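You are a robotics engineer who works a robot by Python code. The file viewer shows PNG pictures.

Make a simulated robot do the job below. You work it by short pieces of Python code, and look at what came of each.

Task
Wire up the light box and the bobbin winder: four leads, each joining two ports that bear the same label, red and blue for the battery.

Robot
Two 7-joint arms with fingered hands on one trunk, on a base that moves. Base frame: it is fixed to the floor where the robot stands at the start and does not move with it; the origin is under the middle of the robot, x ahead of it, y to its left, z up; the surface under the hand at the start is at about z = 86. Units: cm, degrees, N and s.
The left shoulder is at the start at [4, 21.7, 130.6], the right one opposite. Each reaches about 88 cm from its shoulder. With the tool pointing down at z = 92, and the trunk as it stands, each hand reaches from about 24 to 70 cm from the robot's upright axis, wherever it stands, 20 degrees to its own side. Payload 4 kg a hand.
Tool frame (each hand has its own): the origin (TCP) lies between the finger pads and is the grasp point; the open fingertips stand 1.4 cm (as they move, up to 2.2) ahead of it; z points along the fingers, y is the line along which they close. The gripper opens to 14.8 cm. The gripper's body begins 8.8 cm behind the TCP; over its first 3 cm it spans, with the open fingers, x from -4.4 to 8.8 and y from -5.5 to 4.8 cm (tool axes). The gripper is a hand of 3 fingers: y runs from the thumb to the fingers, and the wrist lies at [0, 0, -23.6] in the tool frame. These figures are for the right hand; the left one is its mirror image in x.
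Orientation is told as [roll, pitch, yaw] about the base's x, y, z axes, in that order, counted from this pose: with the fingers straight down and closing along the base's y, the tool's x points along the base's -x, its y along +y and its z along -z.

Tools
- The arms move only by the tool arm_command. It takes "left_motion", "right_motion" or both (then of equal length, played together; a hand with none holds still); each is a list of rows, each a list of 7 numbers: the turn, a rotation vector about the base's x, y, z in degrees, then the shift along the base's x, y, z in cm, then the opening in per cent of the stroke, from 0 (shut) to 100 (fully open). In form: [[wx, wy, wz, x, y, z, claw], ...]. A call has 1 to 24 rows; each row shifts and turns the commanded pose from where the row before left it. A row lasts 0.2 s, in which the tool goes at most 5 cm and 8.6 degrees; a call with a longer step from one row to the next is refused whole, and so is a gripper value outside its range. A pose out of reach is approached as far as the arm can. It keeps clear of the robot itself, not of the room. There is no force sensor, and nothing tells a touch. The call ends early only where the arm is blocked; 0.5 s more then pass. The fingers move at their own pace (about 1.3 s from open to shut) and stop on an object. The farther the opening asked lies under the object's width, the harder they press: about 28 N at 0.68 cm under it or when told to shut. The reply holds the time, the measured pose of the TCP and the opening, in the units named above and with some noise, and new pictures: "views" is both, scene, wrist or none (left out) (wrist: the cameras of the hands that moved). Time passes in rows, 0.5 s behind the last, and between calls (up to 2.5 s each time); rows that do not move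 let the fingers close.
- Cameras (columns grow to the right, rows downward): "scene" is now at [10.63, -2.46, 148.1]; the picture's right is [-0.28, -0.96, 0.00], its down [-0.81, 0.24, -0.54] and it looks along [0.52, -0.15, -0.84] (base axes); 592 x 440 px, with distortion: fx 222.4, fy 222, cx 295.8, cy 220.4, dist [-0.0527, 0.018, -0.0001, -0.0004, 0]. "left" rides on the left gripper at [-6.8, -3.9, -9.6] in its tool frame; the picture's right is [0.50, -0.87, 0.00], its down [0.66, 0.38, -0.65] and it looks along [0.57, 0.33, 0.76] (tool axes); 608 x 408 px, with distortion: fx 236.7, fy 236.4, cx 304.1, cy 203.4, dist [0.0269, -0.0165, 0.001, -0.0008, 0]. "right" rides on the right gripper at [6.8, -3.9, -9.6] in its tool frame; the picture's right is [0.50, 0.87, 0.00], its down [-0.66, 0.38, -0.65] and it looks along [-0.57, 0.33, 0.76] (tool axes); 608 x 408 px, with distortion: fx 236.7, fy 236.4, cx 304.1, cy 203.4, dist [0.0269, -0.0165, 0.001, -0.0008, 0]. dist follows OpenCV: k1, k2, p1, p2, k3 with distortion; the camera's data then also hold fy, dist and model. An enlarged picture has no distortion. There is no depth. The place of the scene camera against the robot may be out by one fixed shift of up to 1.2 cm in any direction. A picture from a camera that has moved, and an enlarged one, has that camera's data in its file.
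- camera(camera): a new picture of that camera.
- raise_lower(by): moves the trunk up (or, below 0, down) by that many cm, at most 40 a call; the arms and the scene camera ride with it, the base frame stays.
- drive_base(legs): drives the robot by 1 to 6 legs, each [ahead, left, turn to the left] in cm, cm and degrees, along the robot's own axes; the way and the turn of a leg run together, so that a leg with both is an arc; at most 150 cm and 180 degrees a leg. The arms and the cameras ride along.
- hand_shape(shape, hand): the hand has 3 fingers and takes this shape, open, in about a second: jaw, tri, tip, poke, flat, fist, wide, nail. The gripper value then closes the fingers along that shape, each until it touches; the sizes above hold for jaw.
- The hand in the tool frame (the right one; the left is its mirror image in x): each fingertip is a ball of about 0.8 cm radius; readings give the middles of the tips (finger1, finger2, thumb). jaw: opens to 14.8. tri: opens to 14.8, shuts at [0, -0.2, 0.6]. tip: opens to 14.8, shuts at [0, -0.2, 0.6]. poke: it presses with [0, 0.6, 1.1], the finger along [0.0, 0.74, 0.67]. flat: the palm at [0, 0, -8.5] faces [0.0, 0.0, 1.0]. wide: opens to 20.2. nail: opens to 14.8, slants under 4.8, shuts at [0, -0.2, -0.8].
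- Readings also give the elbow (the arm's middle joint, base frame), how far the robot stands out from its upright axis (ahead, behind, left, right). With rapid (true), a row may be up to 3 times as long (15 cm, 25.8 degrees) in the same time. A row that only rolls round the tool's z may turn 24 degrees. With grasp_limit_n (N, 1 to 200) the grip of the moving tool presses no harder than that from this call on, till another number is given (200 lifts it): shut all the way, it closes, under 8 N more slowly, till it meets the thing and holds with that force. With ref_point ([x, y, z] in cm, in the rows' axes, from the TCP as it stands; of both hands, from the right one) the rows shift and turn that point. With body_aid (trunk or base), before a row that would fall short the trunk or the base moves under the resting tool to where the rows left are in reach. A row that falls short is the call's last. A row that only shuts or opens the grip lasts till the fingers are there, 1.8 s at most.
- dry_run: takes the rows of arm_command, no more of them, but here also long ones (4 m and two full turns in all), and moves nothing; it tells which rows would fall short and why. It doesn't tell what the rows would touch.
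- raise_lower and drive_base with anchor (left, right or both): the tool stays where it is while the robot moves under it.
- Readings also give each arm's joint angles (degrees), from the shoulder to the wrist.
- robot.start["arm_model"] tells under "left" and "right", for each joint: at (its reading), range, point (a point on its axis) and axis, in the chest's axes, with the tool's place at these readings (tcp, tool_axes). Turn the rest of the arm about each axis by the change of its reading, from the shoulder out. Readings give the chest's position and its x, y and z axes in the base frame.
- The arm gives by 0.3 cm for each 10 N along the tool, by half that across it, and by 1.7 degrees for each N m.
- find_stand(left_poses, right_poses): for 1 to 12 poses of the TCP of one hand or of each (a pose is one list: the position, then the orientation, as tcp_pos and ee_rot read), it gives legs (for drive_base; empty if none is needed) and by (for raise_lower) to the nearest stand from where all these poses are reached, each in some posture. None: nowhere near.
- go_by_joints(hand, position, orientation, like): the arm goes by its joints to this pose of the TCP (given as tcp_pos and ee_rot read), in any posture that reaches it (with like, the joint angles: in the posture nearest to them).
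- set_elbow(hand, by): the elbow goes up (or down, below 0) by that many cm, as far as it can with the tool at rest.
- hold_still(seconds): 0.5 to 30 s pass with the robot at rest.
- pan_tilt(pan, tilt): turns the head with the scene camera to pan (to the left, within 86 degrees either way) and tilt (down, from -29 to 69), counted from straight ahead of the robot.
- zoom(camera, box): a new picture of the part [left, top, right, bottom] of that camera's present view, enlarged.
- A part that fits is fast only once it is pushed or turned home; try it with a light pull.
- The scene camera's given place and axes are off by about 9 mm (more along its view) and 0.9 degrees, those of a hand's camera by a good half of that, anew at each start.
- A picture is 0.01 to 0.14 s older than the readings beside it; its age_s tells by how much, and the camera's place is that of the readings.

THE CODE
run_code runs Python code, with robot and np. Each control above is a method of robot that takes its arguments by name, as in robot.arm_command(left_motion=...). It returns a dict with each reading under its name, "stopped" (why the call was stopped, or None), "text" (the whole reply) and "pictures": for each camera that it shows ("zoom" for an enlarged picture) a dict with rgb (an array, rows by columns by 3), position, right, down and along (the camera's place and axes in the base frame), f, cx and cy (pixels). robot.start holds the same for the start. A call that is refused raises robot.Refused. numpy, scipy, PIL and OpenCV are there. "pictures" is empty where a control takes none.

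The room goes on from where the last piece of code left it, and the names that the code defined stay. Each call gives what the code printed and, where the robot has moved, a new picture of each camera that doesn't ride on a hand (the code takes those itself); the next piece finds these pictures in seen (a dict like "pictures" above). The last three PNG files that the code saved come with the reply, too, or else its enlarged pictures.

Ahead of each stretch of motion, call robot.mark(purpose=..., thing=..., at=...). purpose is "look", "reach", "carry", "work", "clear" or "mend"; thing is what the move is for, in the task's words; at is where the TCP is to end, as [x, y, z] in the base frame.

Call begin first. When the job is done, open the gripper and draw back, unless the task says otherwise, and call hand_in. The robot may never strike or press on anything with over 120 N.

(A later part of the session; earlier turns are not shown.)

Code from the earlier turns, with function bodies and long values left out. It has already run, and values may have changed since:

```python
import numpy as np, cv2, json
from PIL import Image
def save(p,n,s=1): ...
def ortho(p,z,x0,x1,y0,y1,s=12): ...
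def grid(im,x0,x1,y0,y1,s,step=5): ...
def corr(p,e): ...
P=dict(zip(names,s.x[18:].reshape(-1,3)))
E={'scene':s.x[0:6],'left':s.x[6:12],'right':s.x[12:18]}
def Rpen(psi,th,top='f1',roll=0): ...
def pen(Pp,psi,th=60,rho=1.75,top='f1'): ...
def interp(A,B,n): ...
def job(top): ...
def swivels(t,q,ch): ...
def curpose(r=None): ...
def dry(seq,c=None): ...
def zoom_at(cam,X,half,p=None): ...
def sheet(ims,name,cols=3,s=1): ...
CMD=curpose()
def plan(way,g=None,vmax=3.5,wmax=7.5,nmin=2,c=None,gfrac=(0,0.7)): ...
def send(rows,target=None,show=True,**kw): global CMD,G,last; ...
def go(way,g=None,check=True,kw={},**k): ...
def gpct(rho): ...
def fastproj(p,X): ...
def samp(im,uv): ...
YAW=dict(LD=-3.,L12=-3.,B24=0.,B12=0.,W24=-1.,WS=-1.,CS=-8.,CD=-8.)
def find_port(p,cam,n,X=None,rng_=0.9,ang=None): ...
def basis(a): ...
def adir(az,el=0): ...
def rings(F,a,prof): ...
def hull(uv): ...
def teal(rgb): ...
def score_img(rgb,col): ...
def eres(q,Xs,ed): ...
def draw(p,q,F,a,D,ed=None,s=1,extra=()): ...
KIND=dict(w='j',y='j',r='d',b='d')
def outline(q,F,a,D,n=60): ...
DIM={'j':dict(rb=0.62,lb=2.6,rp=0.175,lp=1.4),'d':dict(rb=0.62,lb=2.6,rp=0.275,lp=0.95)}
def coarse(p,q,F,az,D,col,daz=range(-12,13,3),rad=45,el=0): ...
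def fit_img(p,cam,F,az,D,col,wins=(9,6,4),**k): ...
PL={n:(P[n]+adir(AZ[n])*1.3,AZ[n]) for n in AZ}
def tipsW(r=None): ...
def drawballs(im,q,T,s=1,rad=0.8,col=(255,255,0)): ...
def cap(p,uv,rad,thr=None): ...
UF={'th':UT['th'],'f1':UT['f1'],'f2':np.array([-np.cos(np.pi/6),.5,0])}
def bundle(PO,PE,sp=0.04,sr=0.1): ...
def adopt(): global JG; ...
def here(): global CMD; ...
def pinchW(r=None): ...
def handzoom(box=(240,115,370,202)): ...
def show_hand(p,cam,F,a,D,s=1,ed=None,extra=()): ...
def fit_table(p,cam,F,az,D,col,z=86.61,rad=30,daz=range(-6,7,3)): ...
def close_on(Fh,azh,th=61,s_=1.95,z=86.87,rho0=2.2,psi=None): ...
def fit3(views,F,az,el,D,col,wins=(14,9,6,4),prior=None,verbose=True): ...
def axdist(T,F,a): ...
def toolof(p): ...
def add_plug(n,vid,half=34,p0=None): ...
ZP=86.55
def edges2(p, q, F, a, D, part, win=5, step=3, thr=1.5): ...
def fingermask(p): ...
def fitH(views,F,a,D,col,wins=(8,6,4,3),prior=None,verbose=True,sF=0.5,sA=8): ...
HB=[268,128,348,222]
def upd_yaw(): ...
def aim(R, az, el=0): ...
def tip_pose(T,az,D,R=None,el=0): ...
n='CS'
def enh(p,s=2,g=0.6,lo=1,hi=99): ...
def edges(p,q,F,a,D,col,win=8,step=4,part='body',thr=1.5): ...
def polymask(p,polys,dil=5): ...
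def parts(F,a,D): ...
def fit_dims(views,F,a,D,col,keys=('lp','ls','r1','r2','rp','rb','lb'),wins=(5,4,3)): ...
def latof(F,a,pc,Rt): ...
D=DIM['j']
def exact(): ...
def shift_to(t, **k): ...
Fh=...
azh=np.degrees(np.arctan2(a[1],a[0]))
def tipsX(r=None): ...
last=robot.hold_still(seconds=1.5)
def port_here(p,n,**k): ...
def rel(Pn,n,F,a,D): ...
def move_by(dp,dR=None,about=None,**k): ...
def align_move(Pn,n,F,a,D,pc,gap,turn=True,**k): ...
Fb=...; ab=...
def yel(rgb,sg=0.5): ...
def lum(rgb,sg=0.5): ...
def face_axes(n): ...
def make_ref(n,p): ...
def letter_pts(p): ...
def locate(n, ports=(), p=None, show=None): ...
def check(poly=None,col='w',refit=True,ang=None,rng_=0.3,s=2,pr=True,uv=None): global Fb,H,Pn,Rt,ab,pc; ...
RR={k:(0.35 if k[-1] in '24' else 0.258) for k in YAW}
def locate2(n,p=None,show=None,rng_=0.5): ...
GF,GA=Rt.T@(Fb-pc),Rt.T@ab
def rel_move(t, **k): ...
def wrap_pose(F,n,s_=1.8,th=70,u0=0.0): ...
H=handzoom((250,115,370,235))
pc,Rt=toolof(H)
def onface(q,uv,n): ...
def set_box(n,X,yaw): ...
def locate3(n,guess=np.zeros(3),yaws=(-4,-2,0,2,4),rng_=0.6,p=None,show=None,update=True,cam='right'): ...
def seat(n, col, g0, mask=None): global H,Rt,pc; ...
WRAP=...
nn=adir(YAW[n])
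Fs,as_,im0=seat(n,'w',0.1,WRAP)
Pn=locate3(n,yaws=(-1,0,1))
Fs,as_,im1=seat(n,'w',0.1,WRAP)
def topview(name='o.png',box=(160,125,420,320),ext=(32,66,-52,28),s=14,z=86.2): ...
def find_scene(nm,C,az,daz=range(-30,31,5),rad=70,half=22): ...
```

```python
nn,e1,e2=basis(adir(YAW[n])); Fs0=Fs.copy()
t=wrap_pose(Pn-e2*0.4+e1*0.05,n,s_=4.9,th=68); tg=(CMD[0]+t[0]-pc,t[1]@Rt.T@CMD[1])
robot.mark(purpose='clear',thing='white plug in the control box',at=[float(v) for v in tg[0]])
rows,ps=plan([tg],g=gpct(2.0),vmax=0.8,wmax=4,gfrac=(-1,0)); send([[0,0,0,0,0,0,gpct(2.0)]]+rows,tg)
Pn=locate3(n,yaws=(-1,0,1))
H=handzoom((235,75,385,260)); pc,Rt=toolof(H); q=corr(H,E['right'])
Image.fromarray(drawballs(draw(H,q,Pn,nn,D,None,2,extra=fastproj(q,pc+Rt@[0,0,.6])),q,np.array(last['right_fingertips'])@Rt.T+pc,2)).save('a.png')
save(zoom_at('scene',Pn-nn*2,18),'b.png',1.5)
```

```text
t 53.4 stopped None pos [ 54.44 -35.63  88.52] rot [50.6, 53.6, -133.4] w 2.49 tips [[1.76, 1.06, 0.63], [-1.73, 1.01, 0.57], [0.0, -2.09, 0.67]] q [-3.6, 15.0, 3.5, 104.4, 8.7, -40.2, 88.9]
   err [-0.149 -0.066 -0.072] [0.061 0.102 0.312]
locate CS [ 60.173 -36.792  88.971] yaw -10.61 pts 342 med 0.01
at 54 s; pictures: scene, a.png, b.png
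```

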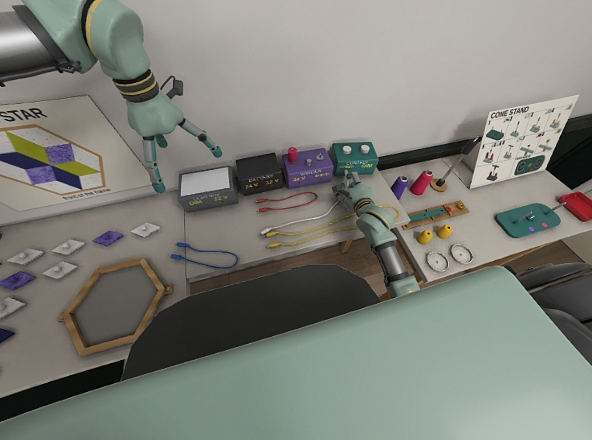

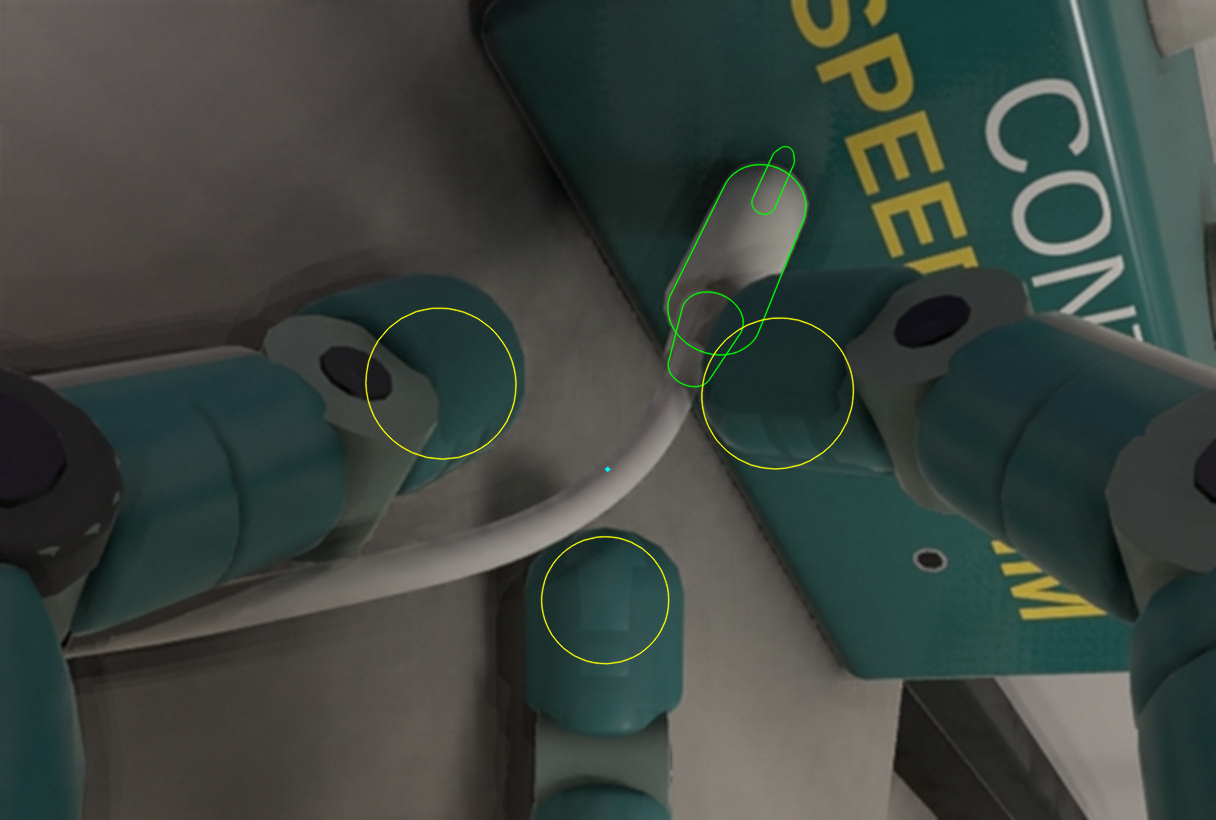

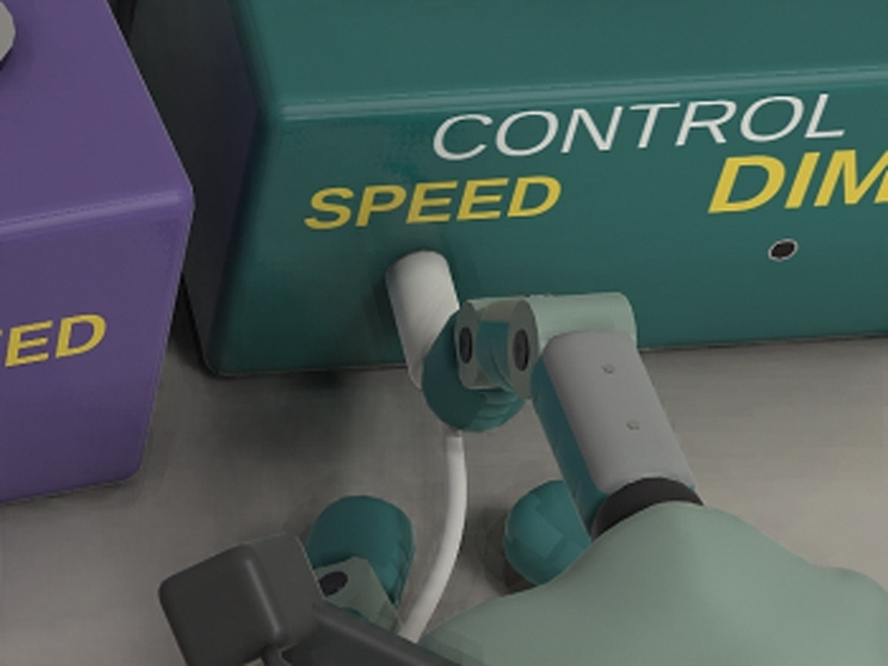

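```python
robot.mark(purpose='work',thing='white cord, to draw its free plug clear of the yellow one',at=[48.5,-40,92])
g=gpct(1.08); send([[0,0,0,0,0,0,g]]*2,CMD,grasp_limit_n=1.5)
H=handzoom((235,75,385,260))
move_by(-nn*2.0+[0,-0.3,0.6],vmax=0.6)
H2=handzoom((235,75,385,260)); Pn=locate3(n,yaws=(-1,0,1),update=False)
sheet([H,H2],'a.png',2,1.5)
save(robot.zoom(camera='scene',box=[240,150,400,270])['pictures']['zoom'],'b.png',1.6)
```

```text
t 55.1 stopped None pos [ 54.55 -35.64  88.64] rot [50.7, 53.8, -133.2] w 0.88 tips [[1.16, 0.7, 0.69], [-1.02, 0.63, 0.52], [0.02, -1.03, 0.52]] q [-3.6, 15.0, 3.5, 104.5, 8.7, -40.2, 88.9]
   err [-0.039 -0.076  0.048] [ 0.165 -0.078  0.432]
t 56.7 stopped None pos [ 52.64 -35.49  89.25] rot [50.5, 53.5, -133.4] w 0.82 tips [[1.05, 0.58, 0.62], [-1.02, 0.63, 0.52], [0.02, -1.03, 0.52]] q [-6.5, 15.0, 4.3, 108.6, 9.6, -41.9, 89.1]
   err [0.019 0.016 0.058] [0.029 0.214 0.393]
locate CS [ 60.222 -36.856  88.909] yaw -10.3 pts 295 med 0.009
at 57 s; pictures: scene, a.png, b.png
```

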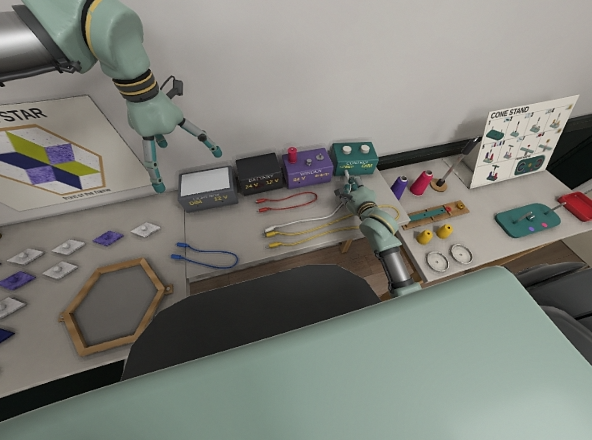

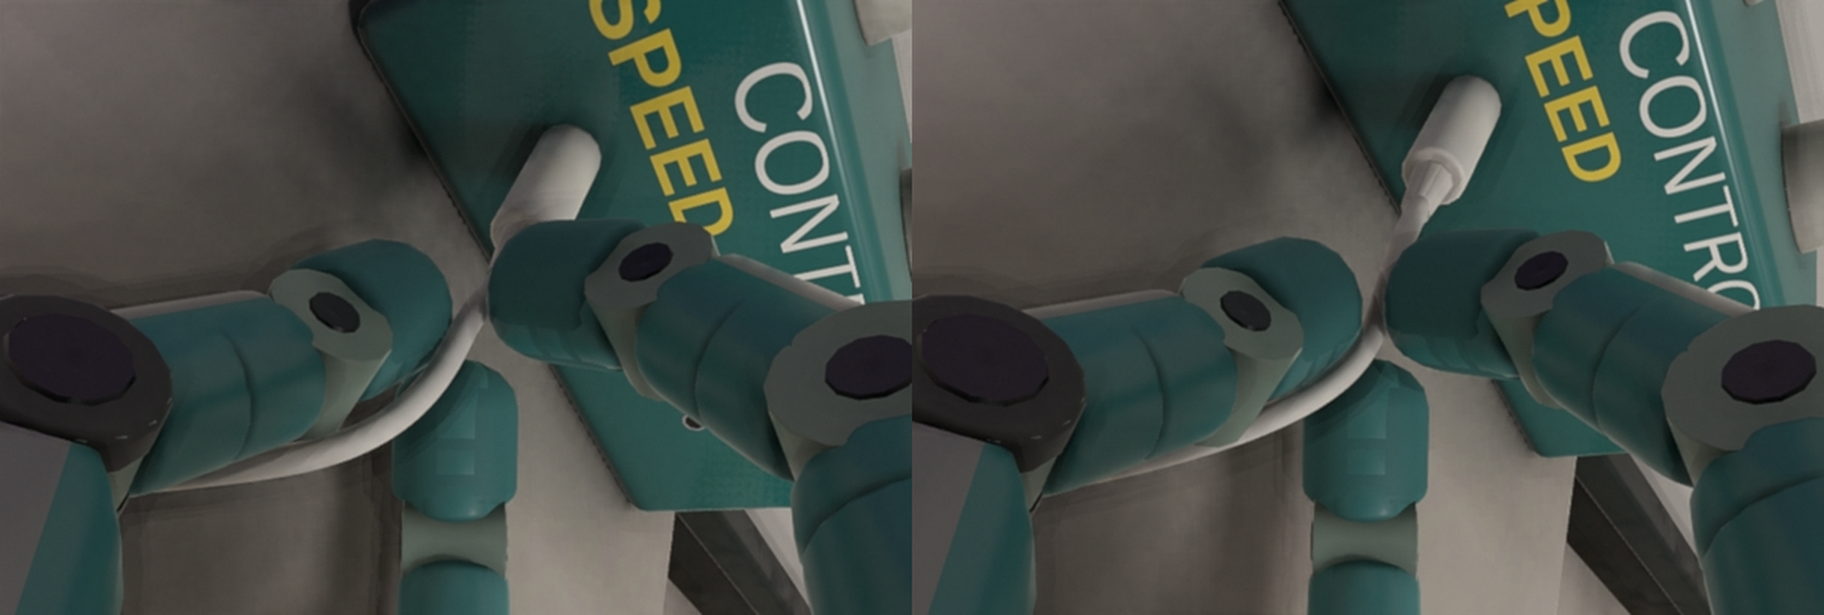

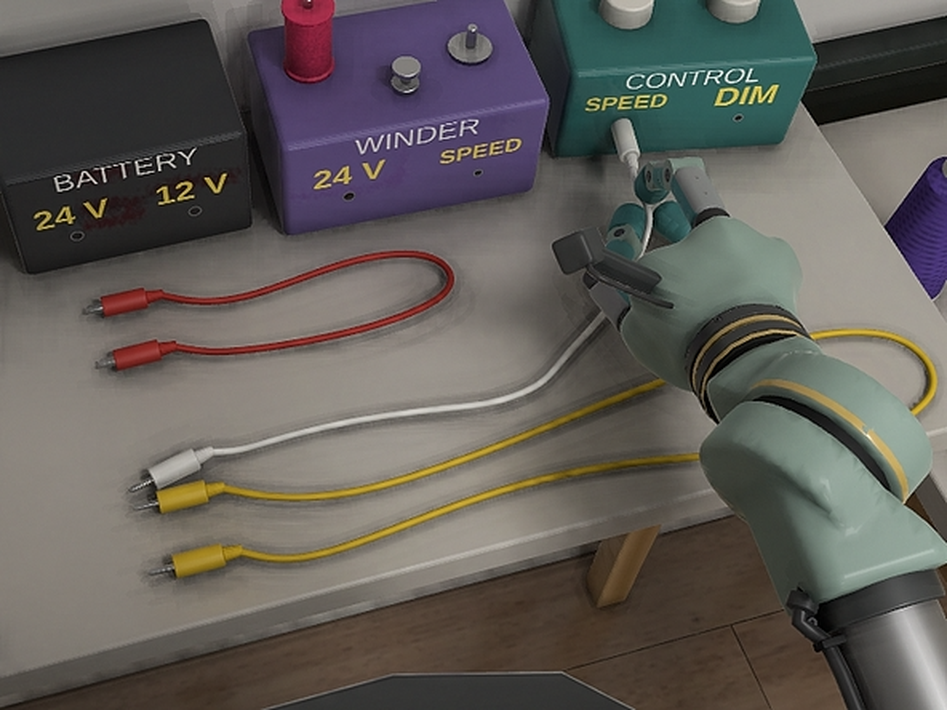

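```python
move_by(np.array([-3.4,-5.8,1.5]),vmax=1.0)
topview(); save(handzoom((215,45,415,260)),'a.png',1.5)
```

```text
t 59.0 stopped None pos [ 49.15 -41.34  90.89] rot [50.5, 53.5, -133.4] w 0.82 tips [[0.85, 0.43, 0.48], [-1.02, 0.63, 0.52], [0.02, -1.03, 0.52]] q [-12.8, 23.6, 9.0, 111.9, 17.6, -40.0, 89.8]
   err [-0.071 -0.034  0.198] [0.029 0.214 0.393]
at 59 s; pictures: scene, o.png, a.png
```

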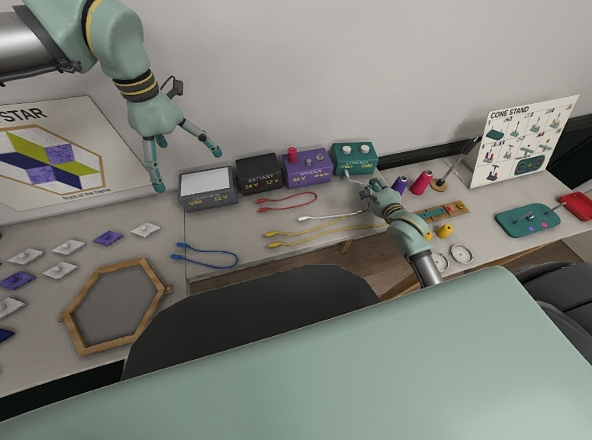

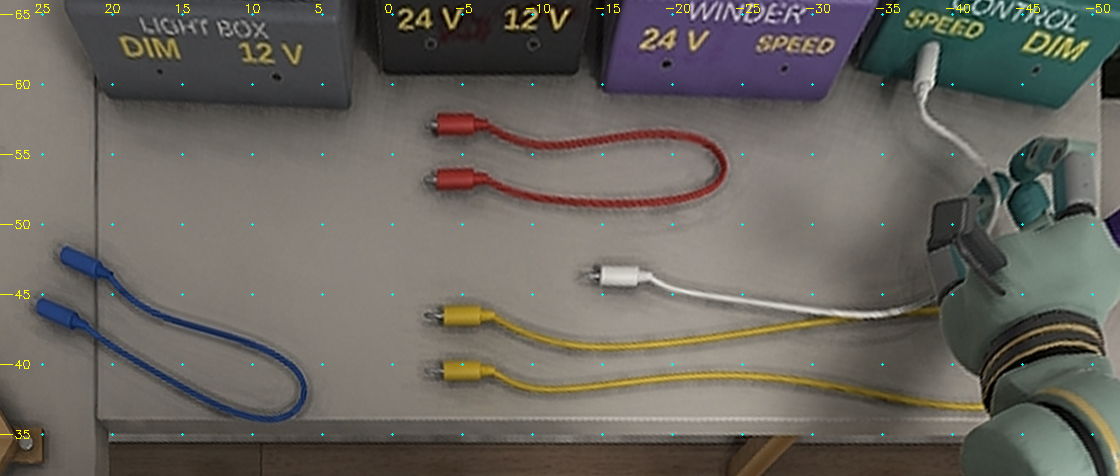

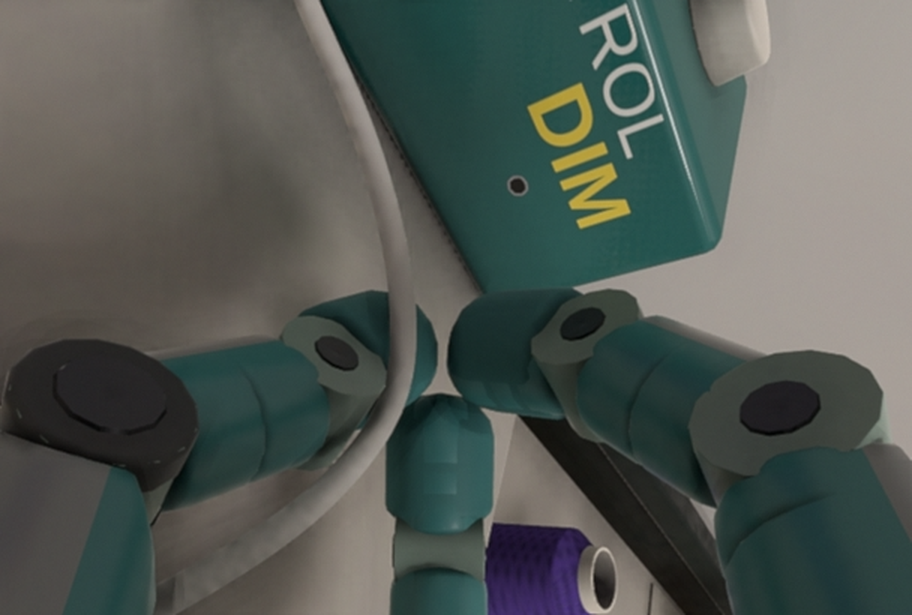

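```python
def cen(C,psi,th): R=Rpen(psi,th); return np.array(C,float)-R@[0,0,.6],R
way=[cen([48.3,-39.5,91.5],15,45),cen([47.3,-38,95.5],50,36)]
robot.mark(purpose='clear',thing='white cord',at=[float(v) for v in way[-1][0]])
go(way,g=gpct(3.8),vmax=1.5,wmax=6.5,gfrac=(0,0.45))
topview(); save(robot.camera(camera='right')['pictures']['right'],'R.png',1.5)
```

```text
t 62.6 stopped None pos [ 47.05 -38.39  96.12] rot [19.7, 30.4, -94.2] w 5.86 tips [[3.23, 1.89, 0.63], [-3.28, 1.93, 0.55], [0.05, -3.84, 0.64]] q [15.2, 67.8, -21.6, 101.4, 108.0, -69.6, 41.6]
   err [-0.023 -0.12   0.135] [-0.182  0.242  0.421]
at 63 s; pictures: scene, o.png, R.png
```

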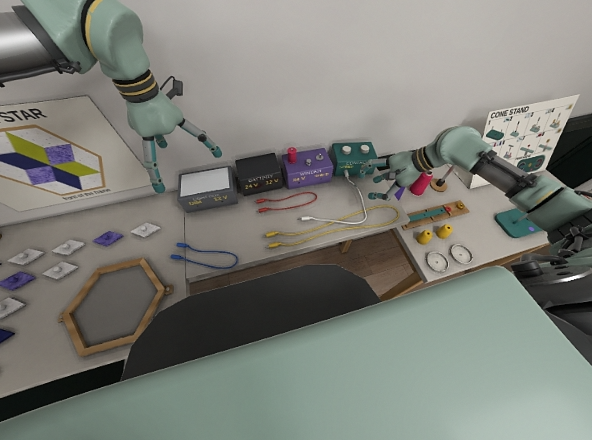

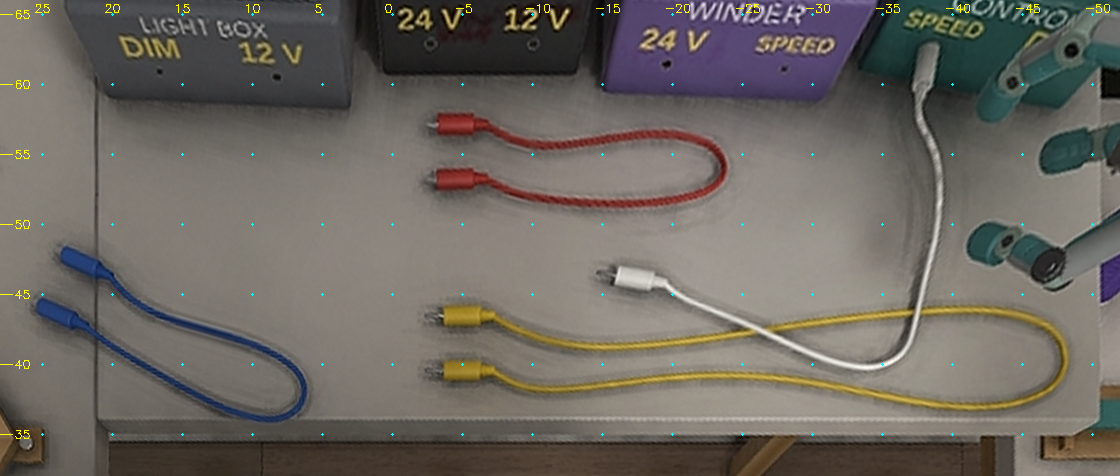

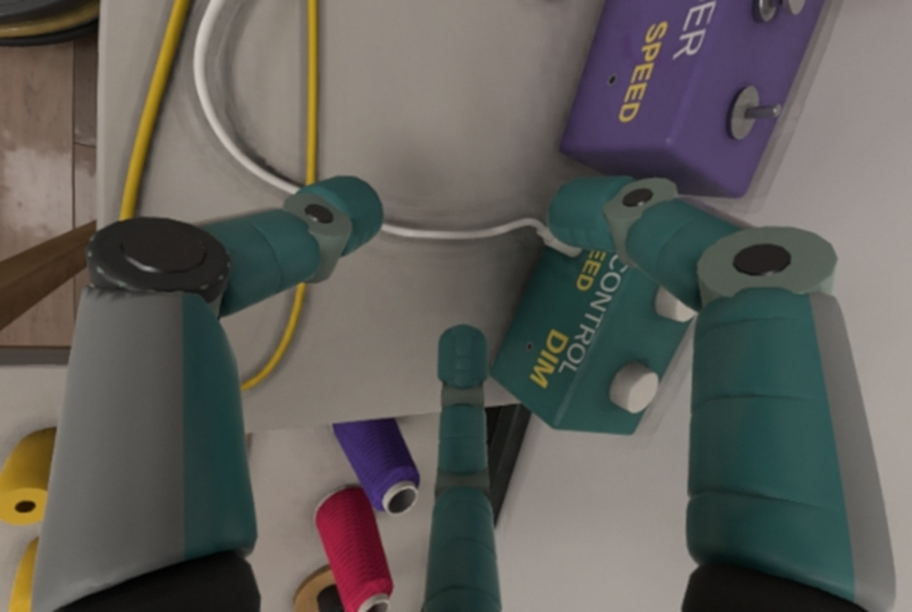

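```python
Image.fromarray(find_scene('w2',[46.1,-17.3],85,daz=range(-12,13,3),rad=40)).save('b.png')
THP=62
def approach(nm,via,psi=None,s_=2.05,zh=87.45,vmax=2.6,label=''):
    F,az=PL[nm]; a=adir(az); Pp_=F-s_*a; psi=az if psi is None else psi; b=adir(psi)
    t=pen([Pp_[0],Pp_[1],zh],psi,THP,rho=2.2); t0=pen(np.array([Pp_[0],Pp_[1],zh+2.2])-b*1.0,psi,THP,rho=2.2)
    robot.mark(purpose='reach',thing=label,at=[float(v) for v in t[0]])
    r1,_=plan(list(via)+[t0,t],g=gpct(2.2),vmax=vmax,wmax=7,gfrac=(0.1,0.6))
    return go(list(via)+[t0,t],g=gpct(2.2),vmax=vmax,wmax=7,gfrac=(0.1,0.6))
def look_plug(nm,psi=None):
    global H,pc,Rt,Fh,azh,D
    D=DIM[KIND[nm[0]]]; H=handzoom((225,125,385,233)); pc,Rt=toolof(H); F,az=PL[nm]
    Fh,azh,ed,s__=fit_table(H,'right',F,az,D,nm[0],z=ZP,daz=range(-4,5,4)); print('hand view',Fh,round(azh,1),len(ed),round(s__,2),'scene',F,round(az,1))
    T=np.array([UF[k]*2.2+[0,0,.6] for k in('f1','f2','th')])@Rt.T+pc; print(axdist(T,Fh,adir(azh)))
    Image.fromarray(draw(H,corr(H,E['right']),Fh,adir(azh),D,ed,1.6)).save('a.png')
approach('w2',[cen([46.3,-27,94],75,54)],label='white lead, second plug')
look_plug('w2')
```

```text
w2 [ 46.059 -15.978  86.55 ] 81.8 51 0.67
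t 65.4 stopped None pos [ 45.66 -18.    88.75] rot [43.3, 49.8, -47.1] w 2.75 tips [[1.89, 1.06, 0.68], [-1.9, 1.17, 0.53], [-0.06, -2.17, 0.61]] q [17.1, 39.6, -24.8, 85.3, 126.1, -80.0, 1.4]
   err [-0.103  0.02   0.047] [-0.03  -0.08   0.215]
hand view [ 46.068 -15.943  86.55 ] 82.1 78 0.81 scene [ 46.059 -15.978  86.55 ] 81.8
[[-0.709  0.071  3.818  3.818]
 [-2.282 -1.841  0.921  2.058]
 [-2.259  1.97   0.9    2.166]]
at 65 s; pictures: scene, b.png, a.png
```

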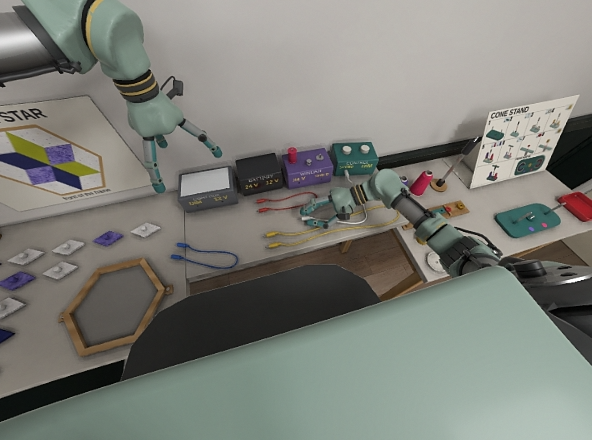

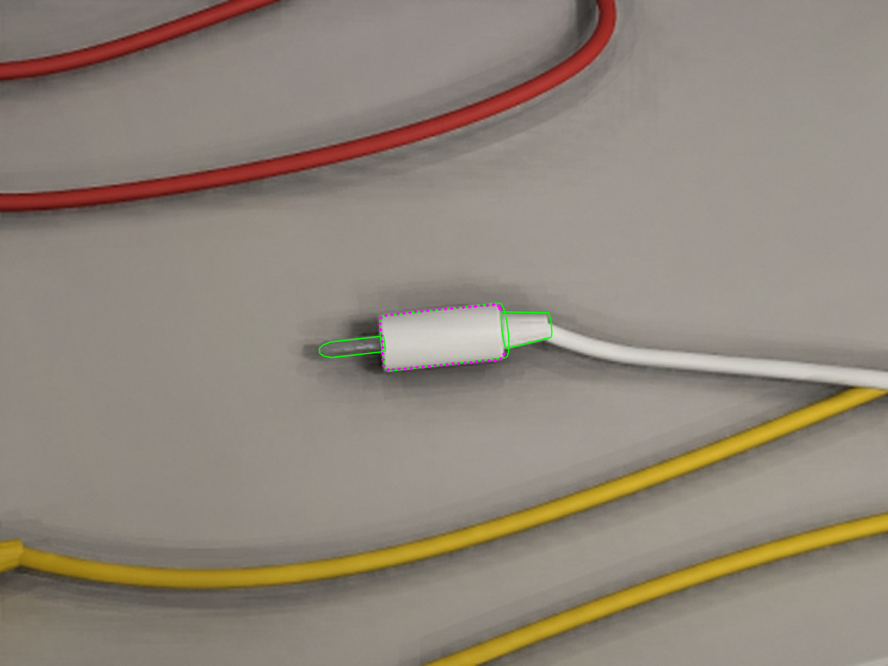

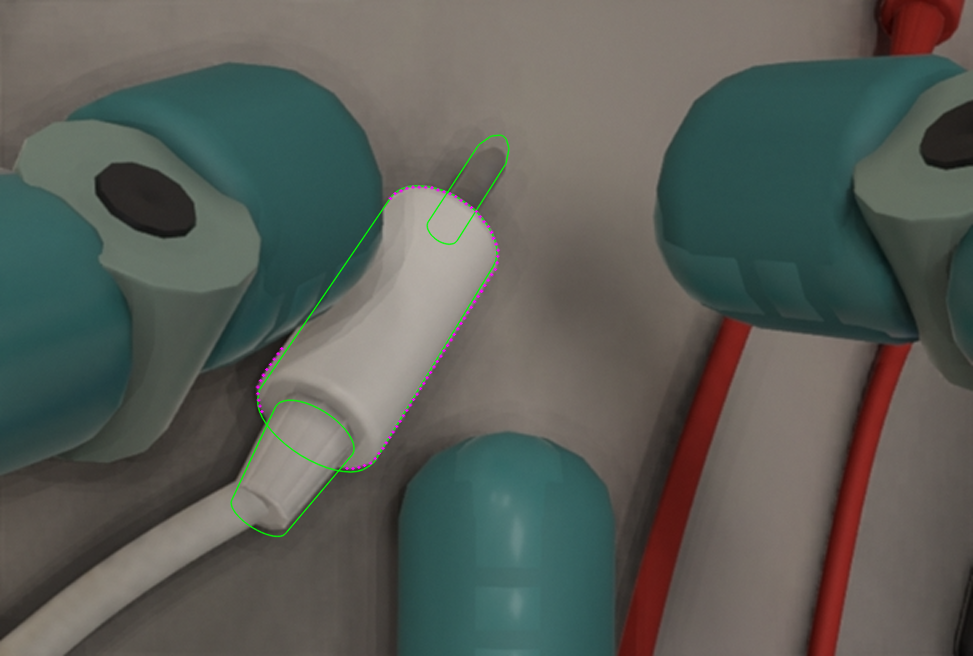

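```python
def grip(nm,s_=2.05,psi=None,lift=3.0,rc=1.27,F_=None):
    a=adir(azh); F=(Fh+PL[nm][0])/2 if F_ is None else F_; Pp_=F-s_*a; psi=azh if psi is None else psi
    t=pen([Pp_[0],Pp_[1],86.68],psi,THP,rho=1.85); off=(CMD[0]-pc)*[.6,.6,0]; t=(t[0]+off,t[1])
    rows,_=plan([t],g=gpct(1.85),vmax=0.3,nmin=3,gfrac=(0,0.5)); rows+=[[0,0,0,0,0,0,gpct(1.85)]]
    send(rows,t,show=False,grasp_limit_n=7)
    t=(t[0]+[0,0,-0.1],t[1]); send([[0,0,0,0,0,-0.1,gpct(rc)]]+[[0,0,0,0,0,0,gpct(rc)]]*3,t)
    Ht=handzoom(HB)
    if lift:
        t=(CMD[0]+[0,0,lift+0.3],CMD[1]); robot.mark(purpose='carry',thing=LABEL,at=[float(v) for v in t[0]]); go([t],vmax=0.8)
    return Ht
def held(nm,Ht,lift=3.0,scene=True):
    global H,pc,Rt,GF,GA,Fb,ab,FM
    H=handzoom(HB); pc,Rt=toolof(H); p2,R2_=toolof(Ht); F0=pc+Rt@R2_.T@(Fh-p2); a0=Rt@R2_.T@adir(azh); col=nm[0]
    m=teal(H['rgb']); yy,xx=np.mgrid[:m.shape[0],:m.shape[1]]; m[(yy>262)&(xx>232)&(xx<400)&(yy>235+(xx-290)*0.75)]=0
    FM=cv2.dilate(m,np.ones((5,5),np.uint8)); H['fm']=FM
    q=corr(H,E['right']); az0=np.degrees(np.arctan2(a0[1],a0[0])); o,d,az1=coarse(H,q,F0,az0,D,col,daz=range(-6,7,3),rad=30)
    C=o+d*np.linalg.norm(F0-a0*1.3-o); F0=C+adir(az1)*1.3; a0=adir(az1)
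    views=[(H,'right')]
    if scene: SZ=zoom_at('scene',F0-a0,20); views.append((SZ,'scene'))
    Fb,ab,eds=fitH(views[:1],F0,a0,D,col,wins=(9,6,4),sF=0.3,sA=4,prior=lambda F,a:np.ones(9)*(latof(F,a,pc,Rt)+0.03)/0.06)
    print('lat',latof(Fb,ab,pc,Rt),'GF',Rt.T@(Fb-pc),'GA',Rt.T@ab); print(axdist(np.array(last['right_fingertips'])@Rt.T+pc,Fb,ab))
    GF,GA=Rt.T@(Fb-pc),Rt.T@ab
    ims=[draw(H,q,Fb,ab,D,eds[0],2)[:,200:1000]]
    if scene: ims.append(draw(SZ,corr(SZ,E['scene']),Fb,ab,D,None,3)[260:1080,480:1280])
    sheet(ims,'a.png',2)
LABEL='white lead to the winder SPEED port'
Ht=grip('w2'); held('w2',Ht)
```

```text
t 68.4 stopped None pos [ 45.61 -17.97  87.71] rot [43.3, 49.7, -46.8] w 1.28 tips [[0.92, 0.5, 0.32], [-1.09, 0.84, 0.48], [-0.06, -1.32, 0.63]] q [17.3, 38.8, -25.0, 82.9, 126.6, -80.9, -0.4]
   err [-0.206  0.014  0.032] [-0.102 -0.149  0.17 ]
t 70.2 stopped None pos [ 45.81 -18.06  91.04] rot [43.3, 49.7, -46.8] w 1.25 tips [[0.92, 0.5, 0.32], [-1.2, 0.79, 0.66], [-0.06, -1.32, 0.63]] q [18.2, 41.6, -25.3, 88.6, 127.0, -79.9, 4.8]
   err [-0.006 -0.076  0.062] [-0.102 -0.149  0.17 ]
fit [ 46.108 -15.87   89.8    80.197  -2.386] [{'body': (58, 0.92), 'pin': (28, 0.49), 'rel': (43, 0.81)}] sd [0.014 0.015 0.015 0.171 0.213]
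lat -0.04299785262990095 GF [-0.001  0.038  2.569] GA [0.357 0.248 0.9  ]
[[-1.58   0.01   1.903  1.903]
 [-1.96  -1.322  0.237  1.343]
 [-2.104  1.071  0.18   1.086]]
at 70 s; pictures: scene, a.png
```

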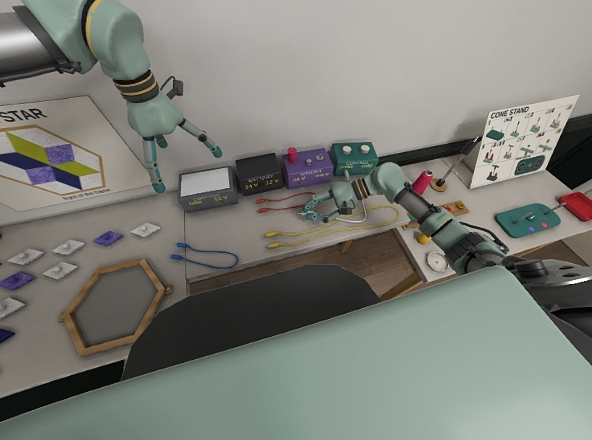

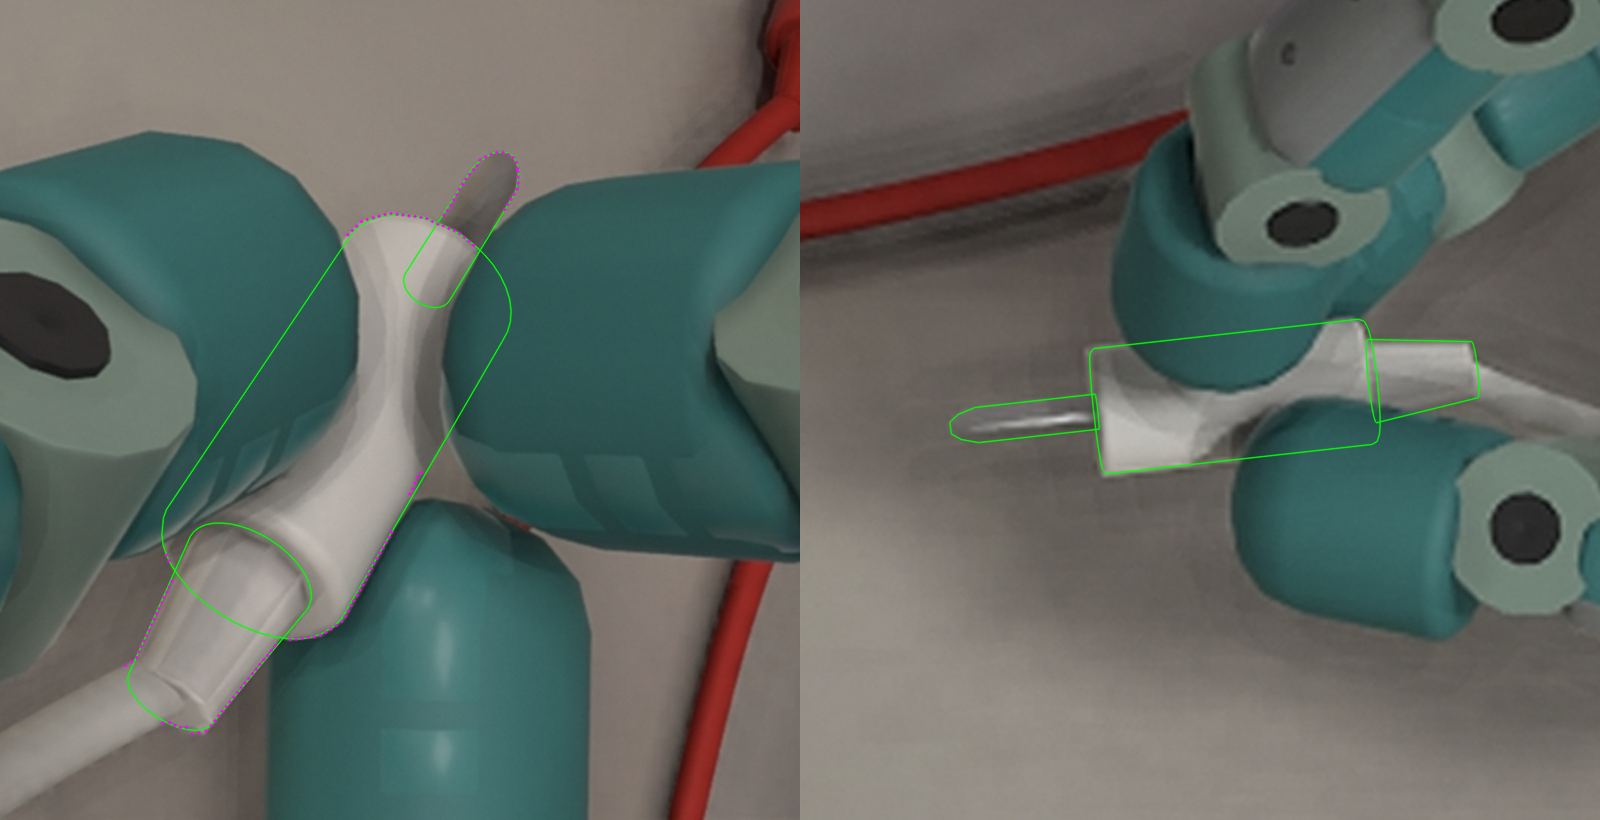

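```python
def check(col,refit=True,s=2,guess=np.zeros(3),yaws=(-1,0,1),pin=True,update=False):
    global H,pc,Rt,Pn,Fb,ab,GF,GA
    Pn=locate3(n,guess=guess,yaws=yaws,update=update)
    H=handzoom(HB); pc,Rt=toolof(H); q=corr(H,E['right']); H['fm']=FM
    Fb,ab=pc+Rt@GF,Rt@GA; eds=[None]
    if refit:
        l0=latof(Fb,ab,pc,Rt); F0=Fb.copy()
        Fb,ab,eds=fitH([(H,'right')],Fb,ab,D if pin else dict(D,lp=0.35),col,wins=(9,6,4,3),sF=0.15,sA=3,prior=lambda F,a:np.ones(9)*(latof(F,a,pc,Rt)-l0)/0.03,verbose=False)
        print('moved in hand',Rt.T@(Fb-F0),np.degrees(Rt.T@ab-GA),len(eds[0])); GF,GA=Rt.T@(Fb-pc),Rt.T@ab
    r=rel(Pn,n,Fb,ab,D); print('tip (ahead,left,up), axis (left,up):',*r)
    nn,e1,e2=basis(adir(YAW[n])); im=draw(H,q,Fb,ab,D,eds[0],s,extra=fastproj(q,Pn))
    cv2.polylines(im,[np.round(((fastproj(q,rings(Pn,nn,[(0,RR[n])]))+.5)*s-.5)*8).astype(np.int32)],True,(0,255,255),1,cv2.LINE_AA,3)
    A=fastproj(q,[Fb+ab*t for t in (D['lp'],3.2)]); cv2.line(im,*[tuple(int(v) for v in (x+.5)*s) for x in A],(255,255,0),1,cv2.LINE_AA)
    sheet([im[:,200:1000],enh({'rgb':H['rgb'][0:205,230:430]},4,0.8,1,96)],'a.png',2)
    return r
n='WS'; nn,e1,e2=basis(adir(YAW[n]))
way=[tip_pose([51,-20.5,90.8],40,D),tip_pose(P[n]-nn*3+[0,0.8,0.5],6,D),tip_pose(P[n]-nn*0.6,YAW[n],D)]
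robot.mark(purpose='carry',thing=LABEL,at=[float(v) for v in way[-1][0]])
go(way,vmax=1.8,wmax=6.5)
check('w');
```

```text
t 74.6 stopped None pos [ 54.57 -26.76  90.1 ] rot [45.9, 51.0, -126.9] w 1.3 tips [[0.92, 0.5, 0.32], [-1.24, 0.7, 0.53], [0.02, -1.42, 0.6]] q [-1.6, 2.4, 7.7, 111.4, 25.5, -54.1, 65.4]
   err [0.135 0.012 0.054] [-0.079  0.244  0.254]
locate WS [ 58.928 -27.012  88.922] yaw -2.15 pts 220 med 0.004
moved in hand [-0.004  0.024 -0.019] [ 1.035  1.763 -0.947] 131
tip (ahead,left,up), axis (left,up): [-0.734 -0.117  0.228] [-1.01   1.657]
at 75 s; pictures: scene, a.png
```

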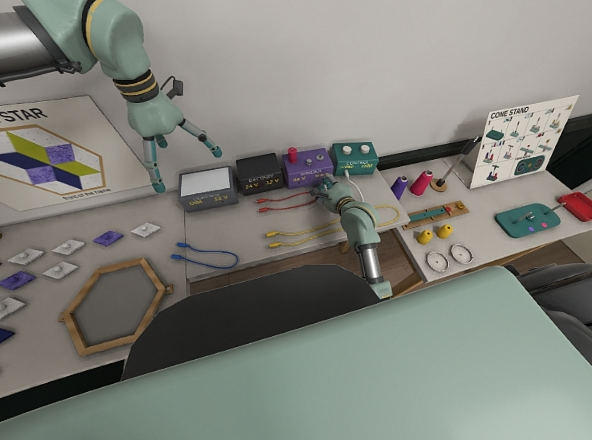

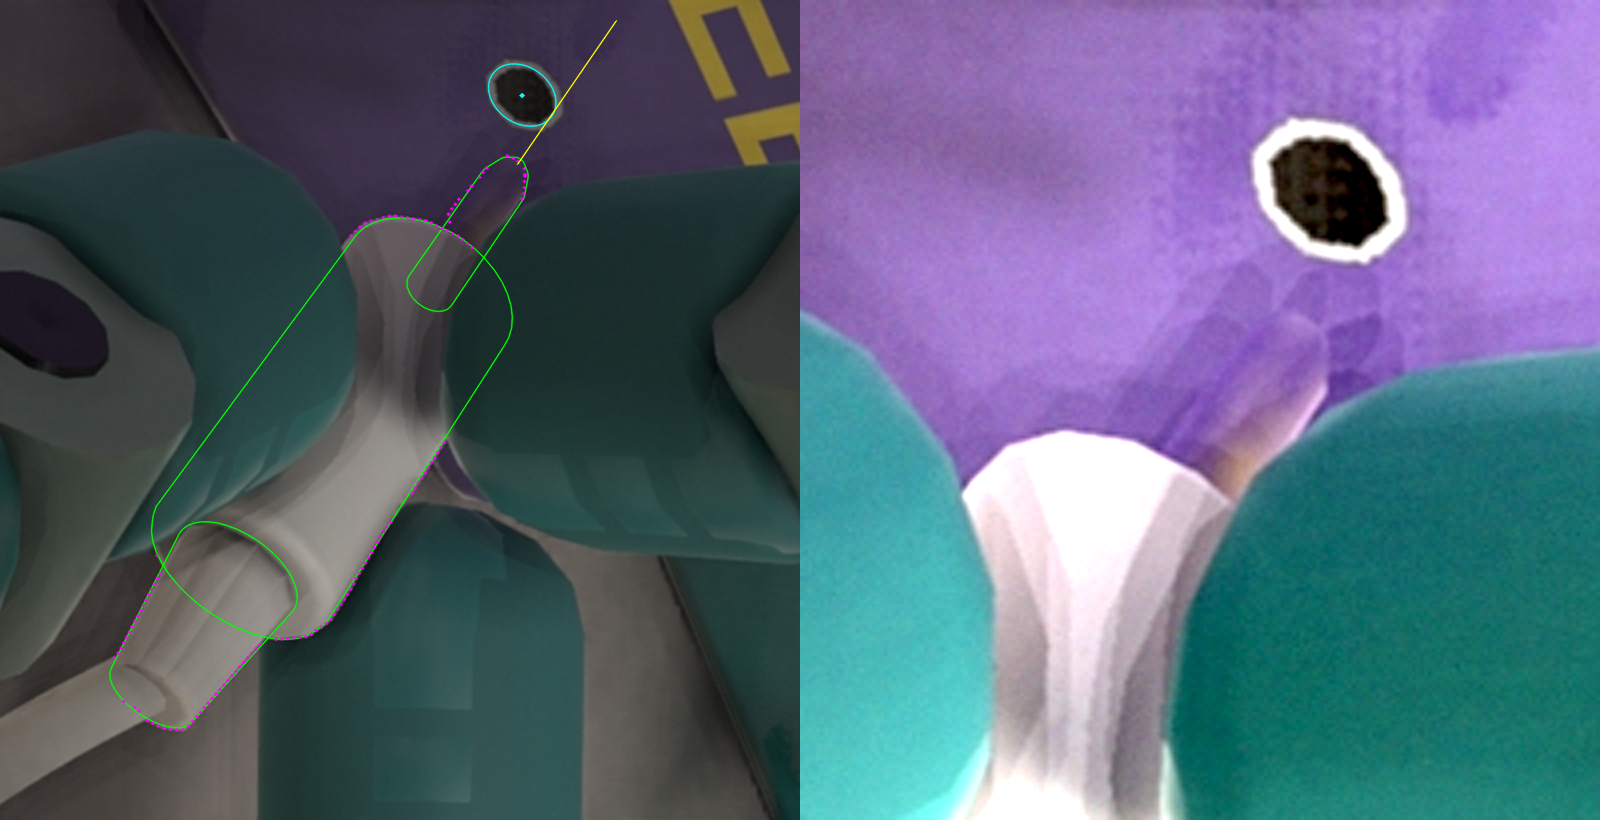

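```python
align_move(Pn,n,Fb,ab,D,pc,0.17,turn=True,vmax=0.25,wmax=1,nmin=3)
check('w');
```

```text
t 76.0 stopped None pos [ 55.   -26.7   90.02] rot [44.0, 50.1, -127.5] w 1.3 tips [[0.92, 0.5, 0.32], [-1.24, 0.7, 0.53], [0.02, -1.42, 0.6]] q [-0.2, 3.0, 7.4, 110.6, 26.7, -56.6, 65.9]
   err [-0.033  0.043  0.095] [-0.126  0.092  0.114]
locate WS [ 58.818 -27.118  88.959] yaw -2.06 pts 186 med 0.004
moved in hand [ 0.002 -0.003 -0.007] [-0.35   0.065  0.127] 126
tip (ahead,left,up), axis (left,up): [-0.208  0.029  0.029] [-0.195 -0.043]
at 76 s; pictures: scene, a.png
```

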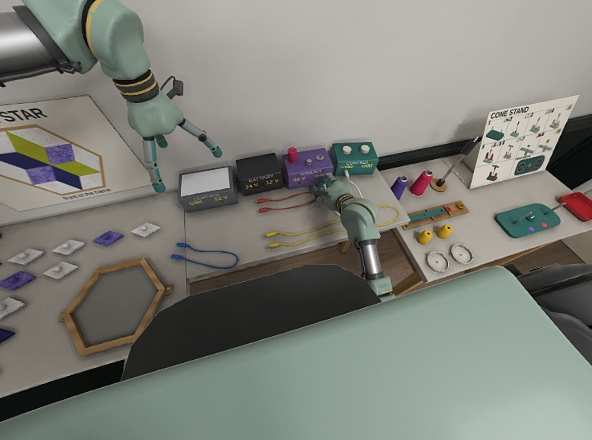

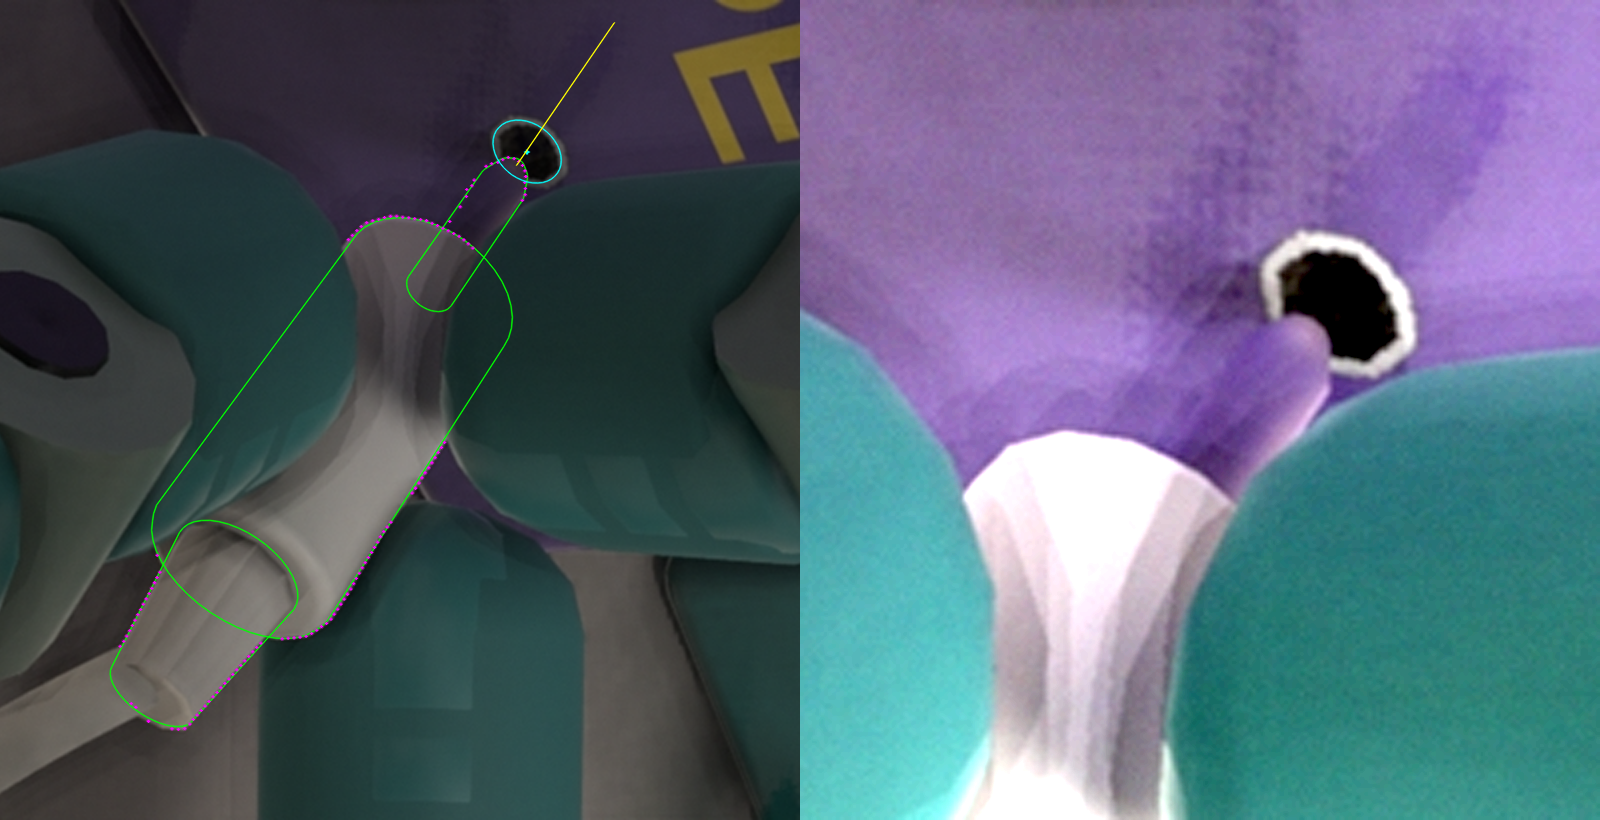

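```python
robot.mark(purpose='work',thing='white lead into the winder SPEED port',at=[float(v) for v in CMD[0]+nn*1.6])
move_by(nn*1.05-e1*0.04-e2*0.04,vmax=0.25,nmin=4)
check('w',pin=False);
```

```text
t 77.9 stopped None pos [ 55.98 -26.83  90.04] rot [43.9, 50.0, -127.6] w 1.19 tips [[0.49, 0.32, 0.1], [-1.06, 0.76, 0.48], [-0.01, -1.14, 0.51]] q [1.3, 3.1, 7.3, 108.8, 26.6, -56.5, 65.8]
   err [-0.101 -0.008  0.155] [-0.166  0.204  0.091]
locate WS [ 58.741 -27.082  88.898] yaw -2.06 pts 178 med 0.005
moved in hand [-0.049 -0.019 -0.054] [-0.738 -0.13   0.342] 79
tip (ahead,left,up), axis (left,up): [ 0.704 -0.028 -0.064] [-0.628 -0.913]
at 78 s; pictures: scene, a.png
```

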